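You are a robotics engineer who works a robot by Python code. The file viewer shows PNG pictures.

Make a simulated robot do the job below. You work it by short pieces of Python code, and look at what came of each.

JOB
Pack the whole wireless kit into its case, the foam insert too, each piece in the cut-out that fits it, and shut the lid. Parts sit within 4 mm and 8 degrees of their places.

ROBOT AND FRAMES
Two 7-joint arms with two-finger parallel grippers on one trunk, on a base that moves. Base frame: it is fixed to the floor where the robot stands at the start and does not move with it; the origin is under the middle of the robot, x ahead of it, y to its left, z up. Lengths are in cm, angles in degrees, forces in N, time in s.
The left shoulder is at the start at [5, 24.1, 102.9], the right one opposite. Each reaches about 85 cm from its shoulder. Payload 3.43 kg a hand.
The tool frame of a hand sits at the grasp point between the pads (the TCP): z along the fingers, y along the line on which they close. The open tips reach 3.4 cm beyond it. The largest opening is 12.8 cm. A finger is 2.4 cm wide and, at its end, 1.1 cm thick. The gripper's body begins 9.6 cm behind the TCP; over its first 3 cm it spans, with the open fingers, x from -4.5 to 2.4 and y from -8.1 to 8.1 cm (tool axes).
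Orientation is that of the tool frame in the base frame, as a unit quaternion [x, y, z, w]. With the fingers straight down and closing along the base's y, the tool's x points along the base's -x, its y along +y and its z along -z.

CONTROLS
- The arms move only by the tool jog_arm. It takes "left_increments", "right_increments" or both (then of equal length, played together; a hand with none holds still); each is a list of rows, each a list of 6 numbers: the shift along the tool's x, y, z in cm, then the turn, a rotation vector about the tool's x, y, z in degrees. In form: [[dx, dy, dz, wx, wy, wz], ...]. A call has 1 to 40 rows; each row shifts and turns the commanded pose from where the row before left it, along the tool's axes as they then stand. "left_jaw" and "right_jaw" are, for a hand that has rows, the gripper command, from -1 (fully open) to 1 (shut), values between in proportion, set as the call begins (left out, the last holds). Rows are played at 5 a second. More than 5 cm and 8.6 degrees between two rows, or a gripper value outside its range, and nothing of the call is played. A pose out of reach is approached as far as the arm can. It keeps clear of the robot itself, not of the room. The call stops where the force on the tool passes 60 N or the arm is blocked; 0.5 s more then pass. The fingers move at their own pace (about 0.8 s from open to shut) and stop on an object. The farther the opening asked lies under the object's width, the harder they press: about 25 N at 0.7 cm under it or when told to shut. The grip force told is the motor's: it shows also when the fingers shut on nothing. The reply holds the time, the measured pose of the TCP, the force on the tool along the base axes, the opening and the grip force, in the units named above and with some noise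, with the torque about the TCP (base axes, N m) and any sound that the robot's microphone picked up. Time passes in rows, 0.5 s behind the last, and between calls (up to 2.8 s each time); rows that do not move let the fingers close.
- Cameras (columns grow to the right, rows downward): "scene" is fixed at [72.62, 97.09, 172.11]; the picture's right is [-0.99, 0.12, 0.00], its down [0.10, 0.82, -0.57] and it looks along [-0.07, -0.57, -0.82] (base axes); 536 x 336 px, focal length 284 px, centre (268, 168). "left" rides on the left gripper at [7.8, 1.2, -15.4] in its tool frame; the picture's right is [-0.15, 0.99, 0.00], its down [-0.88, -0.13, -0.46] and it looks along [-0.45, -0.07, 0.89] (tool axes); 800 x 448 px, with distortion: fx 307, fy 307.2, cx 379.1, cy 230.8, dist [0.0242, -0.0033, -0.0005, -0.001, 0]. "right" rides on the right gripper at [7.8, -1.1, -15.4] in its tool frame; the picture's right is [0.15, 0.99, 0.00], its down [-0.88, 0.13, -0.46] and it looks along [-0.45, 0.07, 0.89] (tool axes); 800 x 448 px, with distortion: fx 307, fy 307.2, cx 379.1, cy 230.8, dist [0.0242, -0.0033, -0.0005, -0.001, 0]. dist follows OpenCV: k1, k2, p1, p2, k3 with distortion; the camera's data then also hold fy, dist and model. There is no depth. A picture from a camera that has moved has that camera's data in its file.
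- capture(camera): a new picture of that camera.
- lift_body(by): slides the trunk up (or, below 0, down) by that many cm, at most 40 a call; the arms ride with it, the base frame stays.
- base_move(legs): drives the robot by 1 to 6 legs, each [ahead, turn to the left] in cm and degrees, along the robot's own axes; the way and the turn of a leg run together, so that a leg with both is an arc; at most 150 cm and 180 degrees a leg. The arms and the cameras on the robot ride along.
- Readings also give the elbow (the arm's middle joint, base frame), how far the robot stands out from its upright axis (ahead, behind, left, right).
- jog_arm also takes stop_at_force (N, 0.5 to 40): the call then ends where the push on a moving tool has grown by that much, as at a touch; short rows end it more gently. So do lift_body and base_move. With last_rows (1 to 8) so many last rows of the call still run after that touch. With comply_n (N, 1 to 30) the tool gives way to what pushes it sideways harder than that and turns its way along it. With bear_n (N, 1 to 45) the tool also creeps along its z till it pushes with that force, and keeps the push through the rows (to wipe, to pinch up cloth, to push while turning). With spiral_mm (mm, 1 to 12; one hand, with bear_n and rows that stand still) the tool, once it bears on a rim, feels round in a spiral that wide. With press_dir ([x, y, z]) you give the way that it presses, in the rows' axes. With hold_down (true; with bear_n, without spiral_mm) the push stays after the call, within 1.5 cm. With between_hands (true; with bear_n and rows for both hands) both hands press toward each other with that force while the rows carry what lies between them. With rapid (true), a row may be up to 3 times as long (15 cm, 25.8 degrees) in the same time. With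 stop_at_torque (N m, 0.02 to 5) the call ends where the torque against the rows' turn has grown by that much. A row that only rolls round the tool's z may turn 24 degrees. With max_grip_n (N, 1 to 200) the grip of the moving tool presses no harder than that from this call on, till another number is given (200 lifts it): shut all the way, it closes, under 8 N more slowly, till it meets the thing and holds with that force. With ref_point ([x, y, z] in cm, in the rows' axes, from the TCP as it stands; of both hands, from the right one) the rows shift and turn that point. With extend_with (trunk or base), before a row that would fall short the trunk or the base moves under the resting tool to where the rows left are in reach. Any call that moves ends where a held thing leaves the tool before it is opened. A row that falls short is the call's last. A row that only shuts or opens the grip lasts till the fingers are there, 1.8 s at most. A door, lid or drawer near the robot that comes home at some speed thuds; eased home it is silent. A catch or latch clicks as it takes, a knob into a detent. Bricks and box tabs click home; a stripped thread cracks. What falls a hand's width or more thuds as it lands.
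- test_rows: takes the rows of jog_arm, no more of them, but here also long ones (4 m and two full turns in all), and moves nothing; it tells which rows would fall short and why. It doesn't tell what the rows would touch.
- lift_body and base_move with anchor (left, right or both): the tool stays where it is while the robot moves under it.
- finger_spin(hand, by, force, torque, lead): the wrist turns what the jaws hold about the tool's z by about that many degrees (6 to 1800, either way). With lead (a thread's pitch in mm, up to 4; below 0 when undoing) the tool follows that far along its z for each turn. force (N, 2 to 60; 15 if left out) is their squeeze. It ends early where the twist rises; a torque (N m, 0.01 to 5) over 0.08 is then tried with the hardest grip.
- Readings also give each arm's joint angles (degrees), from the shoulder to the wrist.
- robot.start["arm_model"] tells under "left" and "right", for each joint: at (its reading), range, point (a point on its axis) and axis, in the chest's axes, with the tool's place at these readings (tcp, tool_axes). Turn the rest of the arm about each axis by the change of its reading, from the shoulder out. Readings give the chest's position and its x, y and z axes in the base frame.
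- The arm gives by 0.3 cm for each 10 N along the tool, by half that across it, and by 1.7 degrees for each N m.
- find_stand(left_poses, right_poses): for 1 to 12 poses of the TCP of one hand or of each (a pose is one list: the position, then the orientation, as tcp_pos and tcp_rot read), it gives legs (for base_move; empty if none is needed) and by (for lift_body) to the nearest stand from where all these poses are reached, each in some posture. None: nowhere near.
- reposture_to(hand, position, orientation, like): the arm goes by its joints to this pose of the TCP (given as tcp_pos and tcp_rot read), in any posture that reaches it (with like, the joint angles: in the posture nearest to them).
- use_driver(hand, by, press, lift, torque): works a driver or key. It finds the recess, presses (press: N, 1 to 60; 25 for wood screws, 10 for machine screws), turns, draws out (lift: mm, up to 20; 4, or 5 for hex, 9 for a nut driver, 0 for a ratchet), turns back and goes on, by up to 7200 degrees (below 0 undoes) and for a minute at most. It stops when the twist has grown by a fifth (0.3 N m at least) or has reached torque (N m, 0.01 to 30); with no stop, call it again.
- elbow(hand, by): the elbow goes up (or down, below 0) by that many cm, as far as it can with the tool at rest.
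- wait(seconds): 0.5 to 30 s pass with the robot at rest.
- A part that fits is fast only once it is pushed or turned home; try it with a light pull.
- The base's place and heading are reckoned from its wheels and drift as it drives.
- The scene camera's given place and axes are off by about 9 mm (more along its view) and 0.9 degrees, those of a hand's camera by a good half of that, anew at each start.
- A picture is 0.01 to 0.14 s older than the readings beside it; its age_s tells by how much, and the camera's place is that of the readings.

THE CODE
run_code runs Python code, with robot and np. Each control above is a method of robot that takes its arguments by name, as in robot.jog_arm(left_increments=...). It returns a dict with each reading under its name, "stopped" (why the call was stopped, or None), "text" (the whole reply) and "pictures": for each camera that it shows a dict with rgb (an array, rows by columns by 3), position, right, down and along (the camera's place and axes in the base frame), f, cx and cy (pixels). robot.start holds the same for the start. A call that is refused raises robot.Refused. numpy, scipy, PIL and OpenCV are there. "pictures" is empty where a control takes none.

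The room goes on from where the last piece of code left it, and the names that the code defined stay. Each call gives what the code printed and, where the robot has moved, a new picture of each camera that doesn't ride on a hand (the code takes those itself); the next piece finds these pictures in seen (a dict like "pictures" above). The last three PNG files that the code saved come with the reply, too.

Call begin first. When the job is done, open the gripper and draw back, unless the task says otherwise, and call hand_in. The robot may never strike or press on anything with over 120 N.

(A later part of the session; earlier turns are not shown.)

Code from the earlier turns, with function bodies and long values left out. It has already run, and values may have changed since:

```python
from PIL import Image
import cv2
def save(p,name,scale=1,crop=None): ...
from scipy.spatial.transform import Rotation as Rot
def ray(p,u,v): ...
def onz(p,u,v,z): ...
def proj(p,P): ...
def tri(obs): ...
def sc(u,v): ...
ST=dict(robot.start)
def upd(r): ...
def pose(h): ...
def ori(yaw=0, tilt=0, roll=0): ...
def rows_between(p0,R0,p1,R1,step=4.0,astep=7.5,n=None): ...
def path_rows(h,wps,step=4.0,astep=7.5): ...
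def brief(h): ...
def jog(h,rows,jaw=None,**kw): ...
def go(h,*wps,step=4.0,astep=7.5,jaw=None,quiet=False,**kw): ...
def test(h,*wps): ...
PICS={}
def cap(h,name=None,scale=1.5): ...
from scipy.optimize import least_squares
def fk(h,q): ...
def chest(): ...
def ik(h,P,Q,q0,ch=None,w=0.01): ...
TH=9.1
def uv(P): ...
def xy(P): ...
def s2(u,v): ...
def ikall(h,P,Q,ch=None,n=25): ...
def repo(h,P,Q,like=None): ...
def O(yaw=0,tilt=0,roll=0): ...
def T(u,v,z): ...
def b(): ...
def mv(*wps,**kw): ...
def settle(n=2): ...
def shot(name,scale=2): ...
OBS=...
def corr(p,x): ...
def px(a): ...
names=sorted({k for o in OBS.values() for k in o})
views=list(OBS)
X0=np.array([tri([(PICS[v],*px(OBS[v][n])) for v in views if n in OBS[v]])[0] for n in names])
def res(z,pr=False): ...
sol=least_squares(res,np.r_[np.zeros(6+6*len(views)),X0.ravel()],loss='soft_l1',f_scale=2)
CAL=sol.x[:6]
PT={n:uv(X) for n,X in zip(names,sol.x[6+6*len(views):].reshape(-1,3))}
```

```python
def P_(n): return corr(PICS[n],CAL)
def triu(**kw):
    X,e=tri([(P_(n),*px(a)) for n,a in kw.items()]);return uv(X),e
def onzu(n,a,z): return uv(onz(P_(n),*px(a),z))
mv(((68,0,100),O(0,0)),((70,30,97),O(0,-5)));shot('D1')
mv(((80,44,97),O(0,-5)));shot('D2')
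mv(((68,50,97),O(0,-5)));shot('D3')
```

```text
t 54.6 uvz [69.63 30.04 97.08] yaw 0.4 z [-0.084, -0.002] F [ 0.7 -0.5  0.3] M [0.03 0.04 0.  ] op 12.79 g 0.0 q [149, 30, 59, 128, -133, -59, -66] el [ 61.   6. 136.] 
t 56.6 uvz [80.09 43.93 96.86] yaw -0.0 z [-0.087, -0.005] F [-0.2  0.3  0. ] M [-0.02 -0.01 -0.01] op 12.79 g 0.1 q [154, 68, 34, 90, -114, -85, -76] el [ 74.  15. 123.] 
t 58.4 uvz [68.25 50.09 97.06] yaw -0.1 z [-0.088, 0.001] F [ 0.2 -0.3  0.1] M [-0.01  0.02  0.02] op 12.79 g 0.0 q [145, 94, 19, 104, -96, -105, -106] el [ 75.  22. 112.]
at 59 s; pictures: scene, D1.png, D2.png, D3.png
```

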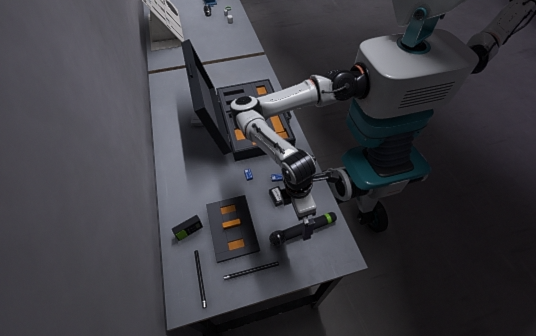

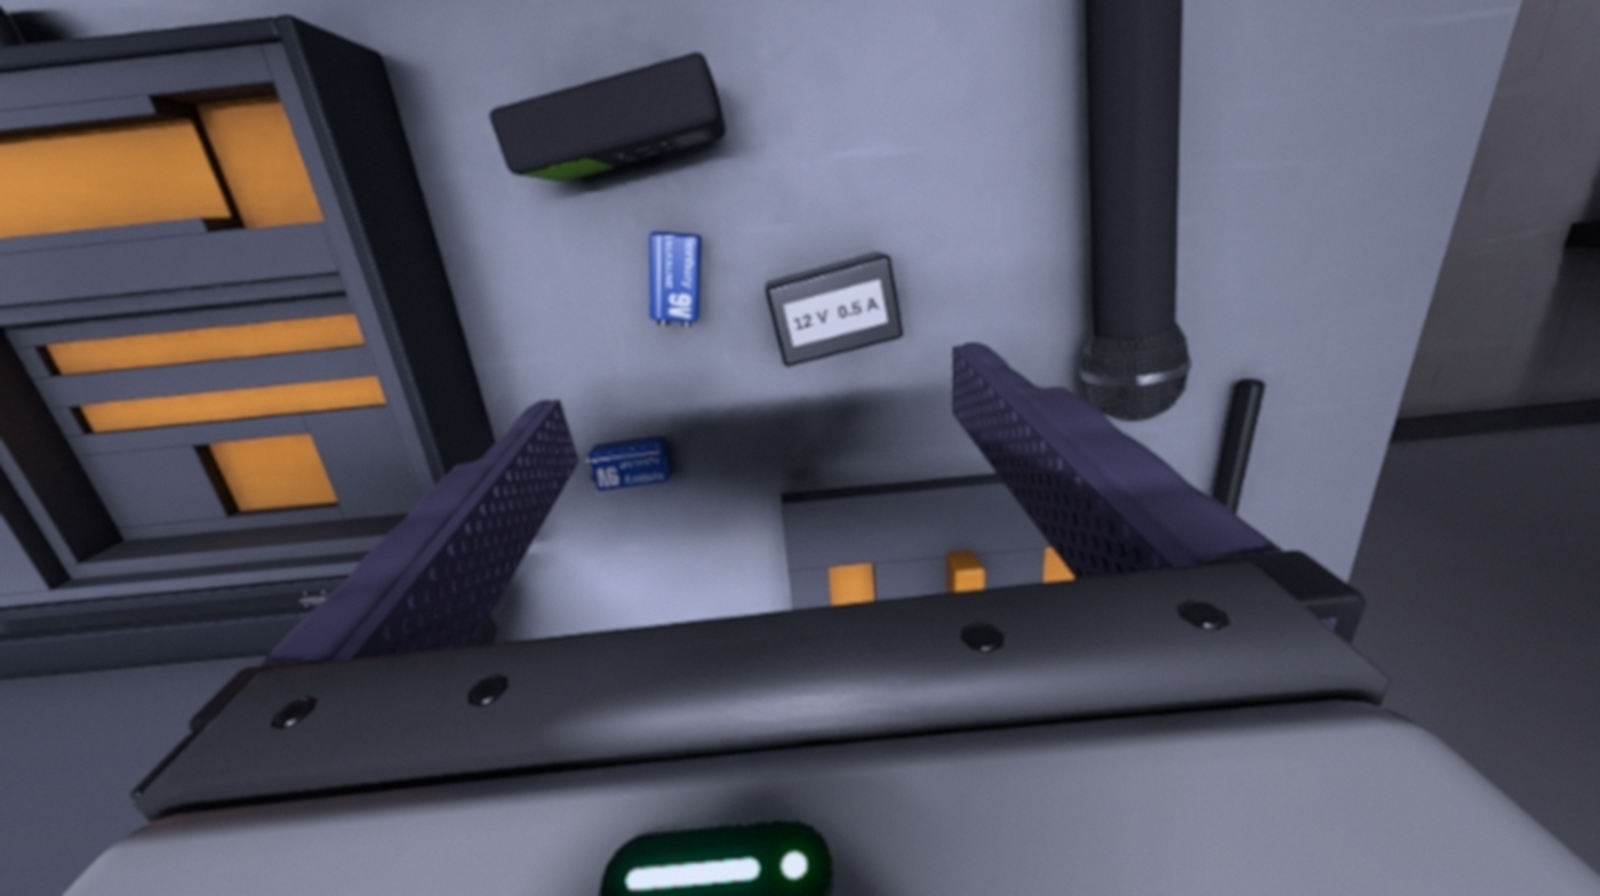

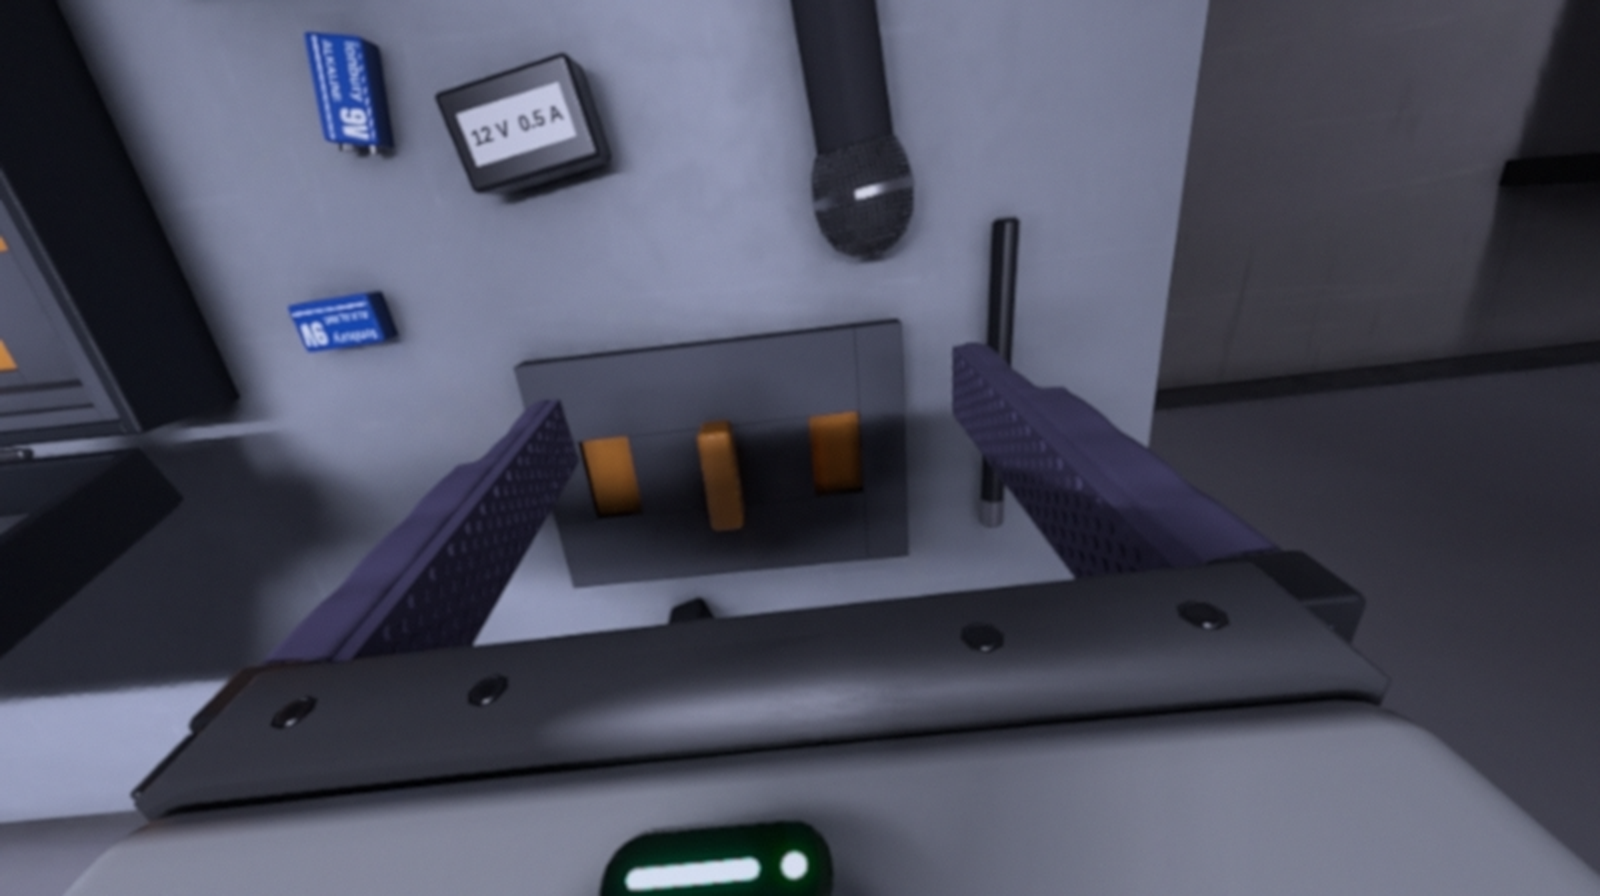

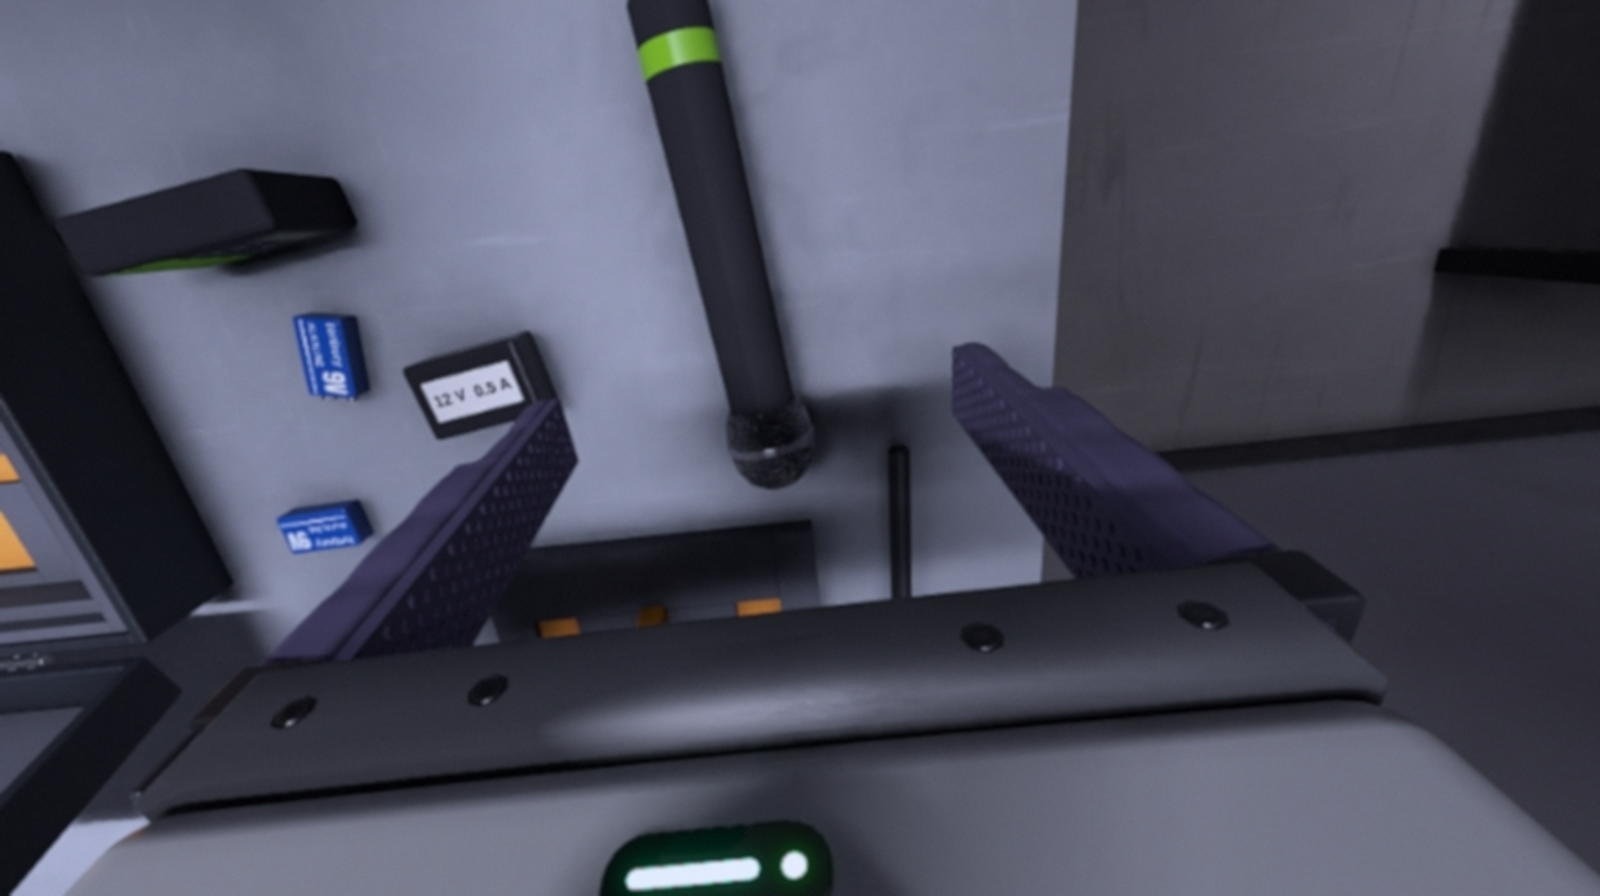

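```python
def ortho(n,z,u0,u1,v0,v1,k=40,gamma=0.7,grid=1,marks=()):
    # picture: right=+v, down=+u
    p=P_(n) if isinstance(n,str) else n
    U,V=np.meshgrid(np.arange(u0,u1,1/k),np.arange(v0,v1,1/k),indexing='ij')
    W=xy(np.stack([U.ravel(),V.ravel(),np.full(U.size,z)],1))
    m=proj(p,W).reshape(*U.shape,2).astype(np.float32)
    im=cv2.remap(p['rgb'],m[...,0],m[...,1],cv2.INTER_CUBIC)
    im=(255*(im/255.)**gamma).astype(np.uint8).copy()
    if grid:
        for u in np.arange(np.ceil(u0),u1,grid):
            for v in np.arange(np.ceil(v0),v1,grid):
                cv2.circle(im,(int(round((v-v0)*k)),int(round((u-u0)*k))),1,(255,255,0),-1)
            if u%2==0:cv2.putText(im,'%d'%u,(0,int((u-u0)*k)+4),0,0.4,(0,255,255),1)
        for v in np.arange(np.ceil(v0),v1,grid):
            if v%2==0:cv2.putText(im,'%d'%v,(int((v-v0)*k)-8,10),0,0.4,(0,255,255),1)
    for poly in marks:
        cv2.polylines(im,[np.array([[(q[1]-v0)*k,(q[0]-u0)*k] for q in poly]).round().astype(np.int32)],True,(255,0,0),1)
    return im
def sv(name,*ims):
    h=max(i.shape[0] for i in ims)
    Image.fromarray(np.hstack([np.pad(i,((0,h-i.shape[0]),(0,6),(0,0))) for i in ims])).save(name+'.png')
for n,kw in dict(
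 lab_nr=dict(D1=(782,305),D2=(456,113),D3=(420,385),C1=(1298,284),L3=(902,125)),
 lab_nl=dict(D1=(880,278),D2=(557,82),D3=(508,359),C1=(1401,259),L3=(984,94)),
 lab_fl=dict(D1=(888,322),D2=(577,136),D3=(524,400),C1=(1400,301),L3=(988,134)),
 lab_fr=dict(D1=(792,348),D2=(476,168),D3=(439,424),C1=(1298,327),L3=(910,162)),
 ins_nr=dict(D1=(781,502),D2=(515,367),C1=(1227,490),C5=(1379,492)),
 ins_nl=dict(D2=(902,321),D3=(812,526),L3=(1187,261)),
 ins_fl=dict(D2=(908,555),L3=(1159,440),C1=(1550,661)),
 ins_fr=dict(D2=(574,587),L3=(901,473),C2=(1492,693)),
 ins_nr_bot=dict(C1=(1213,481),C5=(1352,483),C2=(1514,464),C6=(1561,553)),
 case_bot_nl=dict(D1=(382,54),D3=(13,153)),
 case_bot_fl=dict(D2=(240,397),D3=(233,581)),
 ant_tip=dict(D1=(1249,384),D2=(1006,221),D3=(899,449),L3=(1274,181)),
 ant_end=dict(D2=(991,524),L3=(1223,412)),
 michead=dict(D1=(1134,368),D2=(862,192),D3=(771,440),L3=(1181,163)),
 ).items(): print(n,*triu(**kw))
```

```text
lab_nr [67.91 31.37 80.19] [0.12, 0.14, 0.12, 0.26, 0.14]
lab_nl [67.24 36.47 80.21] [0.13, 0.08, 0.06, 0.15, 0.05]
lab_fl [69.5  36.75 80.26] [0.12, 0.08, 0.07, 0.18, 0.02]
lab_fr [70.2  31.65 80.26] [0.12, 0.06, 0.1, 0.2, 0.05]
ins_nr [80.   29.95 78.65] [0.1, 0.08, 0.08, 0.11]
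ins_nl [80.52 51.71 78.38] [0.08, 0.13, 0.12]
ins_fl [95.03 51.29 78.85] [0.08, 0.16, 0.19]
ins_fr [94.59 29.68 78.82] [0.06, 0.06, 0.03]
ins_nr_bot [80.07 30.09 77.16] [0.05, 0.03, 0.07, 0.06]
case_bot_nl [54.19 13.34 77.26] [0.01, 0.01]
case_bot_fl [79.87 12.89 77.49] [0.05, 0.05]
ant_tip [76.28 57.5  77.56] [0.06, 0.13, 0.05, 0.03]
ant_end [94.17 56.87 77.63] [0.09, 0.09]
michead [73.81 49.84 79.53] [0.08, 0.11, 0.14, 0.17]
at 59 s; pictures: none, as the robot has not moved
```

```python
sv('o1',ortho('D1',80.2,63,74,29,39,60),ortho('D2',80.2,63,74,29,39,60))
sv('o2',ortho('D2',78.65,78,97,28,54,45))
sv('o3',ortho('D3',79.1,50,78,42,54,35),ortho('D1',79.1,50,78,42,54,35),ortho('D2',77.7,72,98,53,61,35))
```

```text
at 59 s; pictures: o1.png, o2.png, o3.png
```

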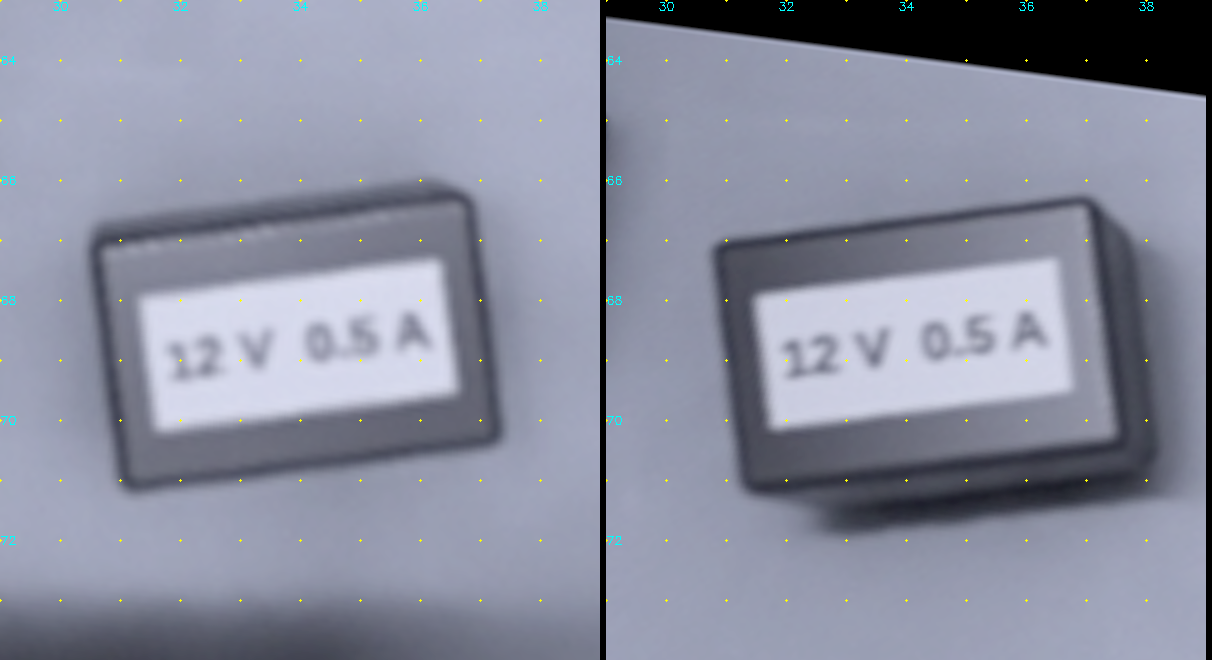

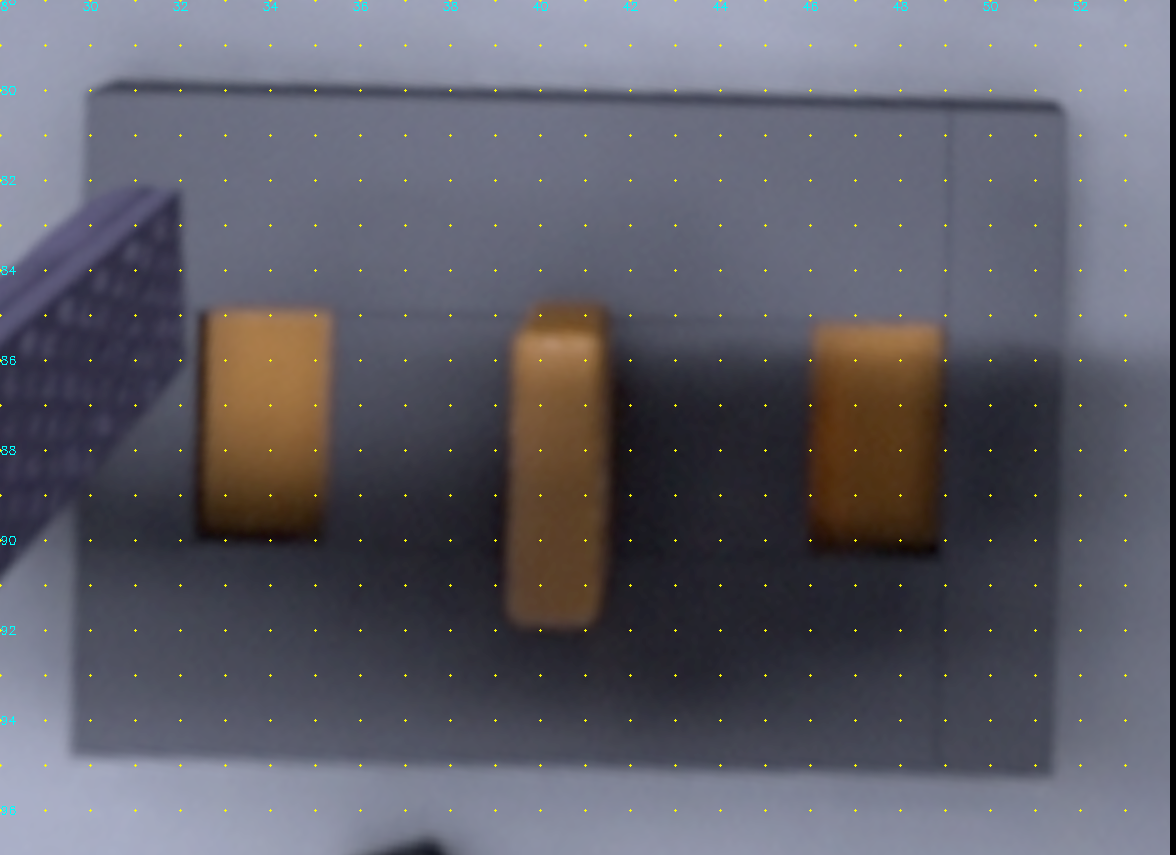

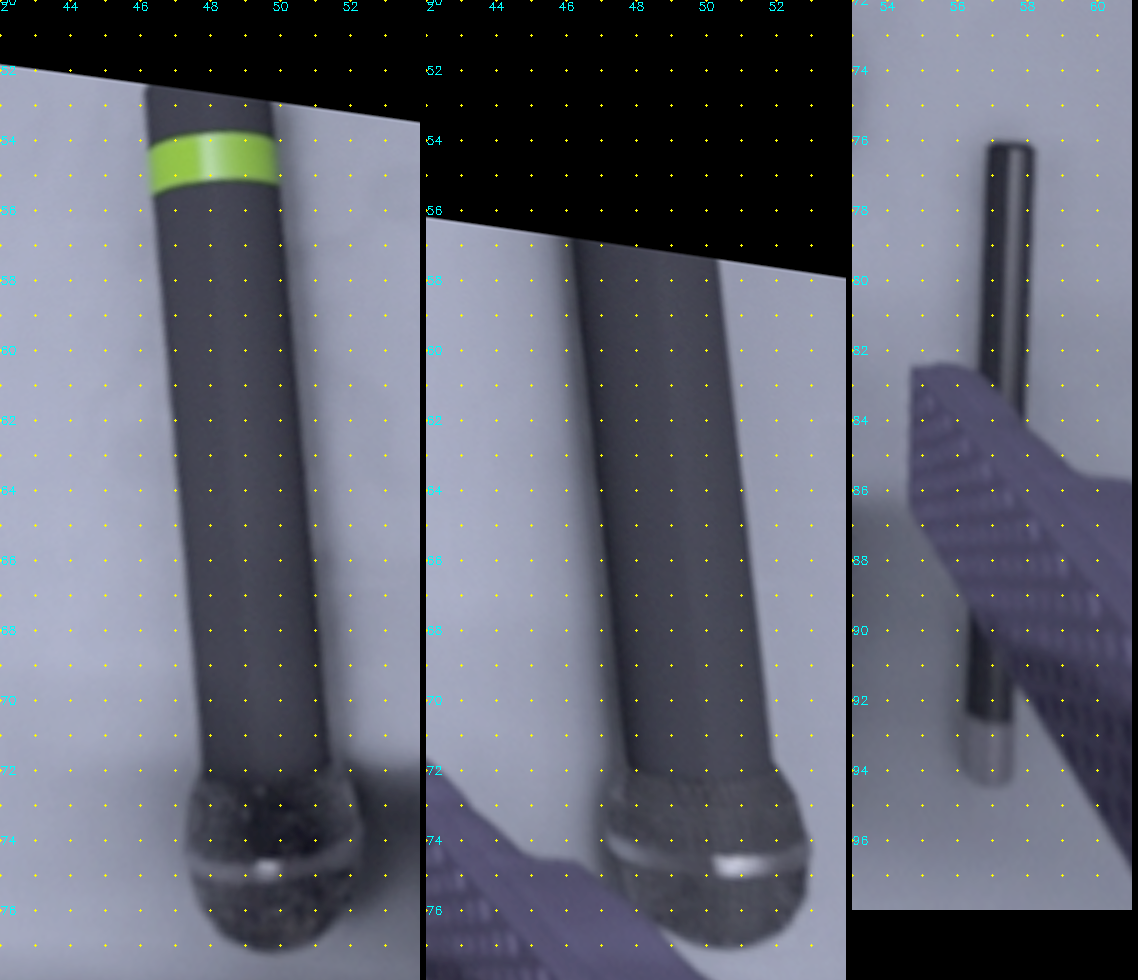

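```python
def toolcam(n):
    p=P_(n) if isinstance(n,str) else n
    t,R=p['tcp'];q=dict(p);Ri=R.inv()
    q['position']=Ri.apply(p['position']-t)
    for k in('right','down','along'):q[k]=Ri.apply(p[k])
    return q
tc=toolcam('D2');print(tc['position'],tc['along'])
def onx(p,a,x):
    o,d=ray(p,*px(a));return o+d*(x-o[0])/d[0]
def ony(p,a,y):
    o,d=ray(p,*px(a));return o+d*(y-o[1])/d[1]
print('tips',ony(tc,(952,349),6.4),ony(tc,(953,413),6.4),ony(tc,(559,401),-6.4),ony(tc,(578,461),-6.4))
for a in [(975,343),(990,350),(1035,388),(1062,388),(1110,420),(1160,455),(1200,495),(1268,546)]:print(onx(tc,a,1.2))
mv(((74.5,41,90),O(0)),jaw=1)
shot('F1')
mv(((74.5,41,82),O(0)))
r=mv(((74.5,41,79.5),O(0)),step=0.15,stop_at_force=4)
shot('F2');b()
mv(((74.5,41,90),O(0)))
```

```text
[  7.55   1.26 -15.27] [-0.45 -0.06  0.89]
tips [1.21 6.4  3.32] [-0.89  6.4   3.17] [ 1.01 -6.4   3.94] [-1.27 -6.4   3.98]
[1.2  7.19 3.61]
[1.2  7.38 2.78]
[ 1.2   7.41 -0.52]
[ 1.2   7.98 -0.74]
[ 1.2   8.12 -2.81]
[ 1.2   8.19 -4.55]
[ 1.2   8.01 -6.04]
[ 1.2   8.04 -7.56]
t 60.1 uvz [74.4  40.7  90.06] yaw -0.0 z [-0.0, -0.004] F [ 0.6  0.2 -0.1] M [ 0.03 -0.    0.01] op 0.03 g 19.6 q [146, 64, 52, 113, -105, -69, -90] el [ 73.  13. 124.] 
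t 61.7 uvz [74.5  41.06 81.93] yaw -0.2 z [0.0, 0.002] F [ 0.5 -0.6  0.4] M [-0.01  0.   -0.01] op 0.03 g 19.5 q [150, 71, 59, 111, -97, -59, -94] el [ 74.  15. 121.] 
STOPPED stopped in row 7 (left hand): the force on the tool changed by as much as was asked; the commanded pose now lies on the row's line, as far along as the tool got
t 63.6 uvz [74.56 41.03 81.4 ] yaw -0.2 z [0.0, 0.002] F [0.  0.3 0. ] M [-0.01  0.01  0.02] op 0.03 g 19.8 q [150, 72, 60, 110, -96, -58, -94] el [ 74.  15. 121.] stopped in row 7 (left hand): the force on the tool changed by as much as was asked; the commanded pose now lies on the row's line, as far along as the tool got
t 64.1 uvz [74.56 41.03 81.4 ] yaw -0.2 z [0.0, 0.002] F [0.5 0.7 0.4] M [ 0.   -0.04  0.01] op 0.03 g 19.2 q [150, 72, 60, 110, -96, -58, -94] el [ 74.  15. 121.] 
t 65.1 uvz [74.53 41.14 90.02] yaw -0.2 z [0.0, 0.004] F [ 0.2 -0.3 -0.1] M [ 0.01 -0.    0.  ] op 0.03 g 19.5 q [145, 65, 52, 113, -104, -70, -91] el [ 73.  13. 124.]
at 65 s; pictures: scene, F1.png, F2.png
```

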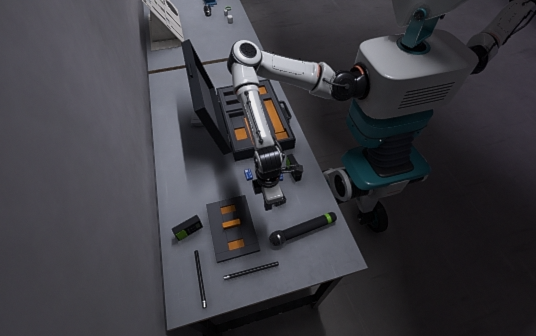

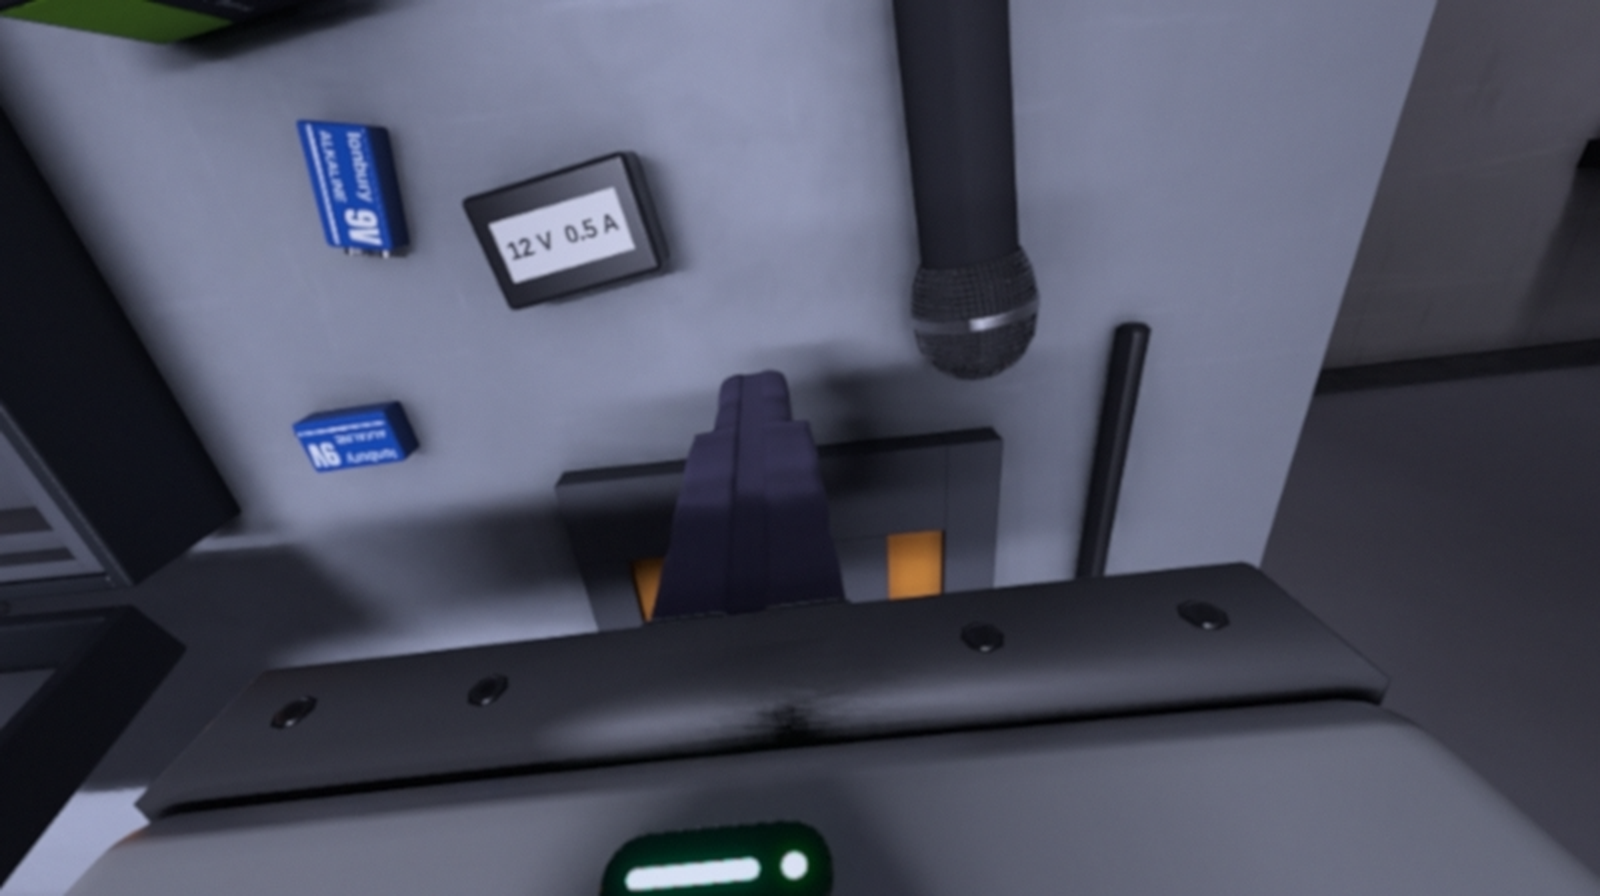

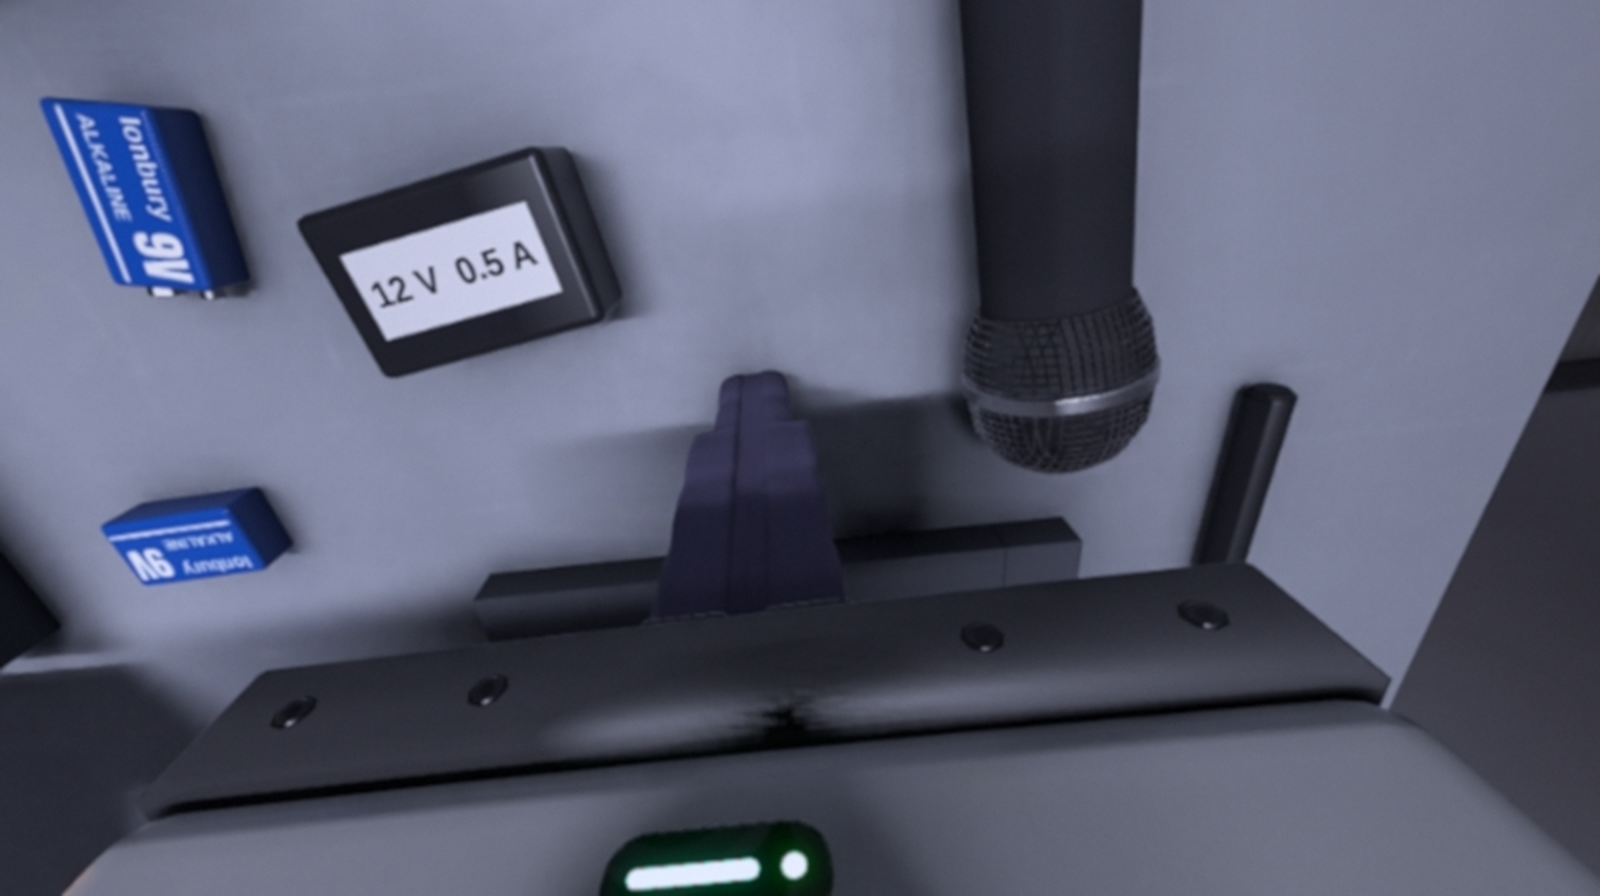

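```python
mv(((74.5,41,81.7),O(0)))
for i in range(16):
    jog('left',[[0,0,0.1,0,0,0],[0]*6,[0]*6,[0]*6])
    print(uv(ST['left_tcp_pos']),ST['left_wrist_force'],ST['stopped'])
    if ST['left_wrist_force'][2]>5:break
print(ST['text'])
shot('F3')
mv(((74.5,41,90),O(0)))
```

```text
t 66.2 uvz [74.51 40.91 81.58] yaw 0.3 z [-0.002, -0.002] F [0.5 0.1 0.6] M [-0.02  0.    0.  ] op 0.03 g 19.8 q [149, 72, 60, 111, -96, -59, -93] el [ 75.  15. 121.] 
[74.43 40.95 81.52] [-0.6, 0.2, 0.1] None
[74.35 40.97 81.54] [0.1, 0.4, -0.5] None
[74.34 40.98 81.51] [0.3, 0.2, 1.9] None
[74.34 40.98 81.51] [0.7, 0.4, 1.3] None
[74.34 40.98 81.51] [-0.3, -0.4, 5.4] None
t: 70.6
left_tcp_pos: [66.92, 52.22, 81.51]
left_tcp_rot: [-0.082, 0.997, 0.0, 0.0]
left_wrist_force: [-0.3, -0.4, 5.4]
left_mean force: [0.41, -0.38, 5.32]
left_moment: [0.0, 0.03, 0.03]
left_opening: 0.03
left_grasp_force: 19.8
left_joint angles: [149.0, 72.0, 60.7, 110.7, -95.8, -58.6, -93.6]
left_elbow: [70.83, 26.38, 120.15]
right_tcp_pos: [-8.8, -13.31, 113.75]
right_tcp_rot: [0.724, 0.69, -0.002, 0.002]
right_wrist_force: [0.4, 0.3, -0.9]
right_mean force: [0.27, 0.09, 0.15]
right_moment: [0.0, -0.01, 0.03]
right_opening: 12.81
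right_grasp_force: 0.0
right_joint angles: [139.2, 57.6, -106.4, 102.7, -58.9, 109.1, -123.2]
right_elbow: [-30.4, 4.29, 126.62]
left joints allow a turn about the tool's z of: [80.0, -260.0]
trunk travel left (down, up): [-30.3, 9.8]
robot x, y, heading: [16.01, 28.08, -82.5]
stands out: [42.6, 28.0, 59.9, 56.1]
chest position: [16.29, 27.97, 113.09]
chest axes: [[0.1284, -0.9917, -0.0002], [0.9917, 0.1284, 0.0004], [-0.0004, -0.0002, 1.0]]
stops so far: 1
t 72.2 uvz [74.55 40.94 89.62] yaw -0.0 z [-0.002, -0.004] F [ 0.5 -0.2  0.6] M [-0.02  0.01  0.01] op 0.03 g 19.6 q [145, 65, 52, 113, -104, -69, -91] el [ 73.  13. 124.]
at 72 s; pictures: scene, F3.png
```

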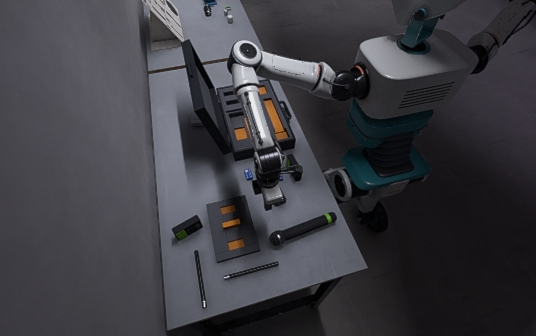

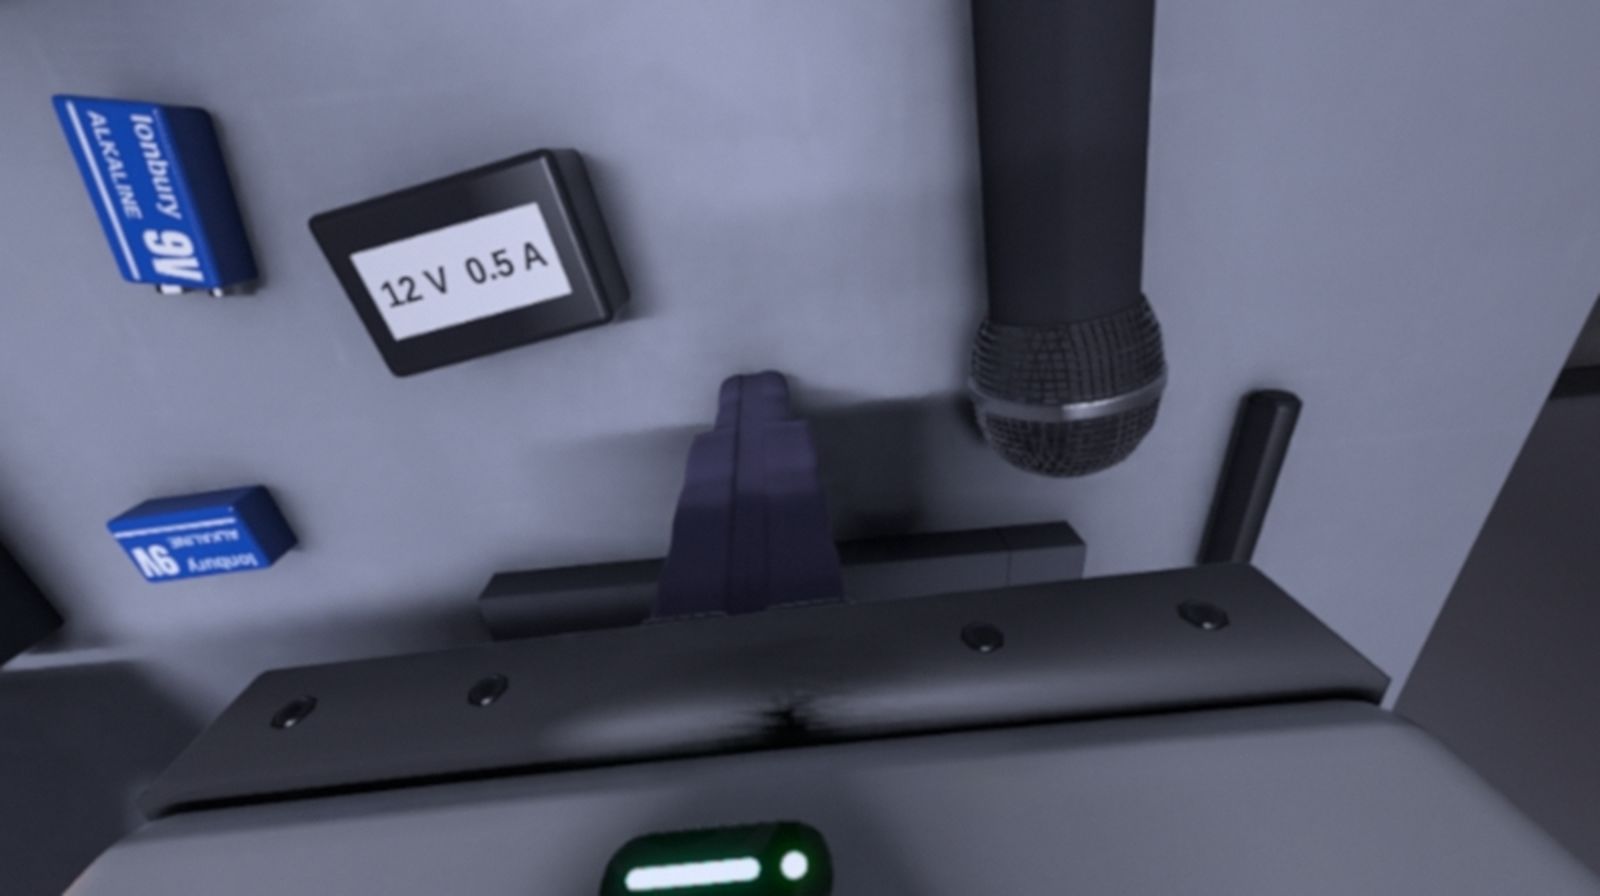

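```python
OBS2={k:dict(v) for k,v in OBS.items()}
add=dict(
 lab_nr=dict(D1=(782,305),D2=(456,113),D3=(420,385),C1=(1298,284),L3=(902,125),F1=(489,224),F2=(340,256),F3=(350,254)),
 lab_nl=dict(D1=(880,278),D2=(557,82),D3=(508,359),C1=(1401,259),L3=(984,94),F1=(614,186),F2=(526,201),F3=(536,202)),
 lab_fl=dict(D1=(888,322),D2=(577,136),D3=(524,400),C1=(1400,301),L3=(988,134),F1=(636,248),F2=(563,292),F3=(572,292)),
 lab_fr=dict(D1=(792,348),D2=(476,168),D3=(439,424),C1=(1298,327),L3=(910,162),F1=(515,283),F2=(387,342),F3=(396,341)),
 ins_nr=dict(D1=(781,502),D2=(515,367),C1=(1227,490),C5=(1379,492),F1=(555,486),F2=(474,600),F3=(479,599)),
 ins_nl=dict(D2=(902,321),D3=(812,526),L3=(1187,261),F1=(1003,437),F2=(1082,540),F3=(1086,544)),
 ins_fl=dict(D2=(908,555),L3=(1159,440),C1=(1550,661)),
 ins_fr=dict(D2=(574,587),L3=(901,473),C2=(1492,693)),
 ins_nr_bot=dict(C1=(1213,481),C5=(1352,483),C2=(1514,464),C6=(1561,553),F1=(563,473),F2=(490,576),F3=(495,576)),
 ins_nl_bot=dict(F1=(993,428),F2=(1062,518),F3=(1067,521),D3=(809,520)),
 case_bot_fl=dict(D2=(240,397),D3=(233,581),F1=(241,510),F2=(60,625),F3=(65,622)))
for n,kw in add.items():
    for v,a in kw.items(): OBS2.setdefault(v,{})[n]=a
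OBS2['D1'].update(w_nl=(339,273),m_fl=(323,222),q_nr=(193,446),q_nl=(313,433),q_fl=(339,504),a2_nl=(379,376),a1_nl=(356,313))
def BA(OBS,fs=1e-4,sp=.06,sr=.1,prior=0.5):
    names=sorted({k for o in OBS.values() for k in o});views=list(OBS)
    X0=np.array([tri([(PICS[v],*px(OBS[v][n])) for v in views if n in OBS[v]])[0] for n in names]);nv=len(views)
    def res(z,pr=False):
        x=z[:6];d=z[7:7+6*nv].reshape(-1,6);X=z[7+6*nv:].reshape(-1,3);out=[]
        for i,v in enumerate(views):
            p=corr(corr(PICS[v],x),d[i]);ns=list(OBS[v]);p['f']*=1+z[6];p['fy']*=1+z[6]
            e=proj(p,X[[names.index(n) for n in ns]])-px([OBS[v][n] for n in ns]);out.append(e.ravel()/0.4)
            if pr:print(v,'rms',np.sqrt((e**2).mean()).round(2),d[i],[(n,ee.round(1).tolist()) for n,ee in zip(ns,e) if np.abs(ee).max()>1.2])
        out+= [x/prior,[z[6]/fs],(d/np.array([sp]*3+[sr]*3)).ravel()]
        return np.concatenate(out)
    sol=least_squares(res,np.r_[np.zeros(7+6*nv),X0.ravel()],loss='soft_l1',f_scale=2,x_scale='jac',max_nfev=40)
    res(sol.x,True);print('cal',sol.x[:6],'f%',100*sol.x[6],'cost',sol.cost, np.sqrt(np.diag(np.linalg.inv(sol.jac.T@sol.jac)))[:7])
    return sol.x[:6],{n:uv(X) for n,X in zip(names,sol.x[7+6*nv:].reshape(-1,3))}
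for fs in(1e-4,0.03):
    c2,P2=BA(OBS2,fs,prior=0.8)
    for n in list(add)+['q_nr','w_nl']:print(n,P2[n])
```

```text
C1 rms 0.37 [-0.06  0.05  0.06 -0.04  0.03  0.  ] [('ins_nr', [0.5, -1.4])]
C2 rms 0.29 [ 0.02 -0.03 -0.08  0.03  0.02 -0.07] []
C3 rms 0.41 [ 0.02  0.01 -0.08 -0.01 -0.04  0.02] [('w_nl', [0.5, 1.3])]
C4 rms 0.37 [-0.02 -0.03  0.02 -0.01 -0.   -0.03] []
C5 rms 0.34 [-0.04  0.02  0.04 -0.01 -0.    0.08] []
C6 rms 0.46 [0.05 0.03 0.02 0.03 0.01 0.01] []
D1 rms 0.8 [ 0.05 -0.03 -0.02 -0.02  0.07  0.08] [('a2_nl', [2.3, -0.4]), ('a1_nl', [2.6, -0.0])]
D2 rms 0.3 [-0.05  0.03  0.02 -0.05 -0.11 -0.05] []
D3 rms 0.61 [-0.01  0.02 -0.03 -0.04  0.04 -0.01] [('ins_nl', [0.0, 1.7])]
L3 rms 0.52 [-0.   -0.01 -0.   -0.01  0.04 -0.09] []
F1 rms 0.28 [-0.05 -0.05 -0.02  0.07 -0.05  0.02] []
F2 rms 0.17 [ 0.01 -0.05  0.02  0.04 -0.02  0.03] []
F3 rms 0.27 [ 0.07  0.02  0.04  0.03 -0.01 -0.02] []
cal [ 0.11  0.15 -0.07  0.03  0.13 -0.34] f% -0.000758893579123405 cost 220.4882043243222 [0.06 0.16 0.35 0.1  0.07 0.07 0.  ]
lab_nr [67.96 31.4  80.43]
lab_nl [67.34 36.45 80.49]
lab_fl [69.56 36.73 80.53]
lab_fr [70.23 31.66 80.47]
ins_nr [80.08 29.85 78.96]
ins_nl [80.51 51.56 79.02]
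ins_fl [95.13 51.14 79.15]
ins_fr [94.55 29.59 79.21]
ins_nr_bot [80.11 29.88 77.6 ]
ins_nl_bot [80.52 51.51 77.64]
case_bot_fl [79.87 12.75 77.69]
q_nr [71.68 -3.29 79.51]
w_nl [63.55 11.36 83.5 ]
C1 rms 0.37 [-0.07  0.05  0.08 -0.05  0.02  0.  ] [('ins_nr', [0.5, -1.4])]
C2 rms 0.29 [ 0.02 -0.04 -0.08  0.04  0.02 -0.07] []
C3 rms 0.41 [ 0.01  0.01 -0.07  0.01 -0.04  0.02] [('w_nl', [0.4, 1.2])]
C4 rms 0.36 [-0.02 -0.03  0.03 -0.    0.01 -0.03] []
C5 rms 0.34 [-0.04  0.02  0.02 -0.01 -0.02  0.08] []
C6 rms 0.46 [0.05 0.04 0.01 0.03 0.   0.01] []
D1 rms 0.79 [ 0.05 -0.02 -0.01 -0.02  0.08  0.08] [('a2_nl', [2.3, -0.4]), ('a1_nl', [2.6, -0.0])]
D2 rms 0.3 [-0.04  0.03  0.03 -0.06 -0.09 -0.04] []
D3 rms 0.6 [-0.    0.02 -0.02 -0.04  0.06 -0.  ] [('ins_nl', [-0.0, 1.6])]
L3 rms 0.52 [-0.   -0.    0.01 -0.03  0.02 -0.08] [('lab_nl', [-0.7, 1.2])]
F1 rms 0.28 [-0.04 -0.05 -0.02  0.07 -0.05  0.02] []
F2 rms 0.17 [ 0.02 -0.05 -0.01  0.03 -0.02  0.02] []
F3 rms 0.27 [ 0.08  0.02  0.01  0.03 -0.01 -0.02] []
cal [ 0.12  0.2  -0.04  0.05  0.11 -0.34] f% -0.4708329723134335 cost 218.69926182728284 [0.06 0.16 0.35 0.1  0.07 0.07 0.  ]
lab_nr [67.97 31.41 80.51]
lab_nl [67.36 36.46 80.57]
lab_fl [69.58 36.74 80.61]
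lab_fr [70.24 31.66 80.55]
ins_nr [80.09 29.86 79.07]
ins_nl [80.53 51.59 79.09]
ins_fl [95.17 51.17 79.24]
ins_fr [94.57 29.59 79.33]
ins_nr_bot [80.11 29.88 77.71]
ins_nl_bot [80.55 51.54 77.7 ]
case_bot_fl [79.87 12.74 77.79]
q_nr [71.68 -3.29 79.63]
w_nl [63.57 11.36 83.59]
at 72 s; pictures: none, as the robot has not moved
```

```python
for k in('a1_nl','a2_nl'):OBS2['D1'].pop(k)
CAL,PT=BA(OBS2,1e-4,prior=0.8)
ZT=77.65;TIP=3.8
def rect(pre,keys=('nr','nl','fl','fr')):
    c=np.array([PT[pre+'_'+k] for k in keys]);m=c.mean(0)
    du=(c[2]+c[3]-c[0]-c[1])/2;dv=(c[1]+c[2]-c[0]-c[3])/2
    print(pre,'centre',m,'size u,v',round(np.linalg.norm(du[:2]),2),round(np.linalg.norm(dv[:2]),2),'yaw',np.degrees([np.arctan2(du[1],du[0]),np.arctan2(-dv[0],dv[1])]))
    return m
for k in('a1','a2','q','p','b1','b2','w','l','c','ins','lab'):rect(k)
tc=toolcam('F2');print('seam',onx(tc,(742,378),1.2),onx(tc,(736,500),1.2),onx(tc,(728,608),1.2), ony(tc,(742,376),0))
def J(op): return float(np.clip(1-2*op/12.8,-1,1))
def fine(P,Q,tol=0.05,atol=0.25,n=4,show=True):
    for i in range(n):
        p,R=pose('left')
        if np.abs(uv(p)-P).max()<tol and np.degrees((R.inv()*Q).magnitude())<atol:break
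        jog('left',rows_between(p,R,T(*P),Q,2,4)+[[0]*6])
        if ST['stopped']:break
    if show:b()
mv(((85,57,90),O(-2)),jaw=J(4.5));fine((85,57,87),O(-2))
shot('A1')
sv('o1',ortho('A1',ZT+.62,73,97,53,61,40),ortho('D2',ZT+.62,73,97,53,61,40))
```

```text
C1 rms 0.35 [-0.03  0.05  0.06 -0.05  0.02 -0.  ] [('ins_nr', [0.4, -1.4])]
C2 rms 0.29 [ 0.01 -0.03 -0.08  0.02  0.02 -0.07] []
C3 rms 0.4 [ 0.02  0.02 -0.08 -0.02 -0.03  0.02] [('w_nl', [0.6, 1.3])]
C4 rms 0.34 [-0.01 -0.02  0.    0.01 -0.01  0.  ] []
C5 rms 0.3 [-0.02  0.    0.06 -0.03  0.01  0.09] []
C6 rms 0.41 [0.03 0.03 0.03 0.04 0.01 0.01] []
D1 rms 0.36 [ 0.05 -0.02 -0.03 -0.02  0.07  0.06] []
D2 rms 0.3 [-0.05  0.03  0.03 -0.05 -0.1  -0.05] []
D3 rms 0.6 [-0.01  0.02 -0.03 -0.04  0.04 -0.  ] [('ins_nl', [0.0, 1.7])]
L3 rms 0.52 [-0.   -0.01 -0.   -0.01  0.04 -0.08] []
F1 rms 0.28 [-0.05 -0.05 -0.02  0.07 -0.05  0.02] []
F2 rms 0.16 [ 0.01 -0.05  0.02  0.05 -0.02  0.03] []
F3 rms 0.27 [ 0.07  0.02  0.04  0.04 -0.01 -0.02] []
cal [ 0.13  0.16 -0.13  0.06  0.1  -0.35] f% -0.0007367173798960248 cost 183.14407533003123 [0.06 0.16 0.35 0.1  0.07 0.07 0.  ]
a1 centre [66.28  0.29 79.53] size u,v 1.7 18.26 yaw [-1.57 -1.48]
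a2 centre [69.68  0.21 79.54] size u,v 1.68 18.26 yaw [-1.15 -1.57]
q centre [74.06  0.09 79.55] size u,v 4.59 6.89 yaw [-1.84 -1.49]
p centre [ 58.66 -19.96  83.64] size u,v 4.27 5.97 yaw [-1.65 -1.39]
b1 centre [ 71.55 -21.8   83.68] size u,v 9.57 2.75 yaw [-1.71 -2.16]
b2 centre [ 71.75 -15.64  83.62] size u,v 9.6 2.84 yaw [-1.74 -1.31]
w centre [70.66  0.16 83.53] size u,v 14.86 21.92 yaw [-1.7  -1.44]
l centre [70.69  0.19 82.39] size u,v 13.08 20.34 yaw [-1.47 -1.52]
c centre [66.45 -6.63 83.93] size u,v 25.68 39.73 yaw [-1.56 -1.54]
ins centre [87.55 40.54 79.13] size u,v 14.56 21.64 yaw [-1.34 -1.31]
lab centre [68.75 34.06 80.54] size u,v 2.26 5.1 yaw [6.85 7.21]
seam [ 1.2  -0.28  3.14] [ 1.2  -0.2  -4.49] [ 1.2  -0.21 -7.85] [ 2.42  0.   -0.27]
t 73.7 uvz [85.08 56.83 90.04] yaw -2.0 z [-0.002, -0.002] F [-0.1 -1.   0.5] M [-0.   -0.01 -0.03] op 4.52 g 0.1 q [124, 113, 32, 57, -64, -104, -71] el [ 73.  30. 107.] 
t 76.6 uvz [85.07 56.92 86.98] yaw -2.6 z [0.003, 0.006] F [ 0.4  1.1 -0.3] M [0.01 0.03 0.  ] op 4.52 g 0.1 q [129, 113, 32, 58, -66, -100, -72] el [ 73.  29. 106.]
at 77 s; pictures: scene, A1.png, o1.png
```

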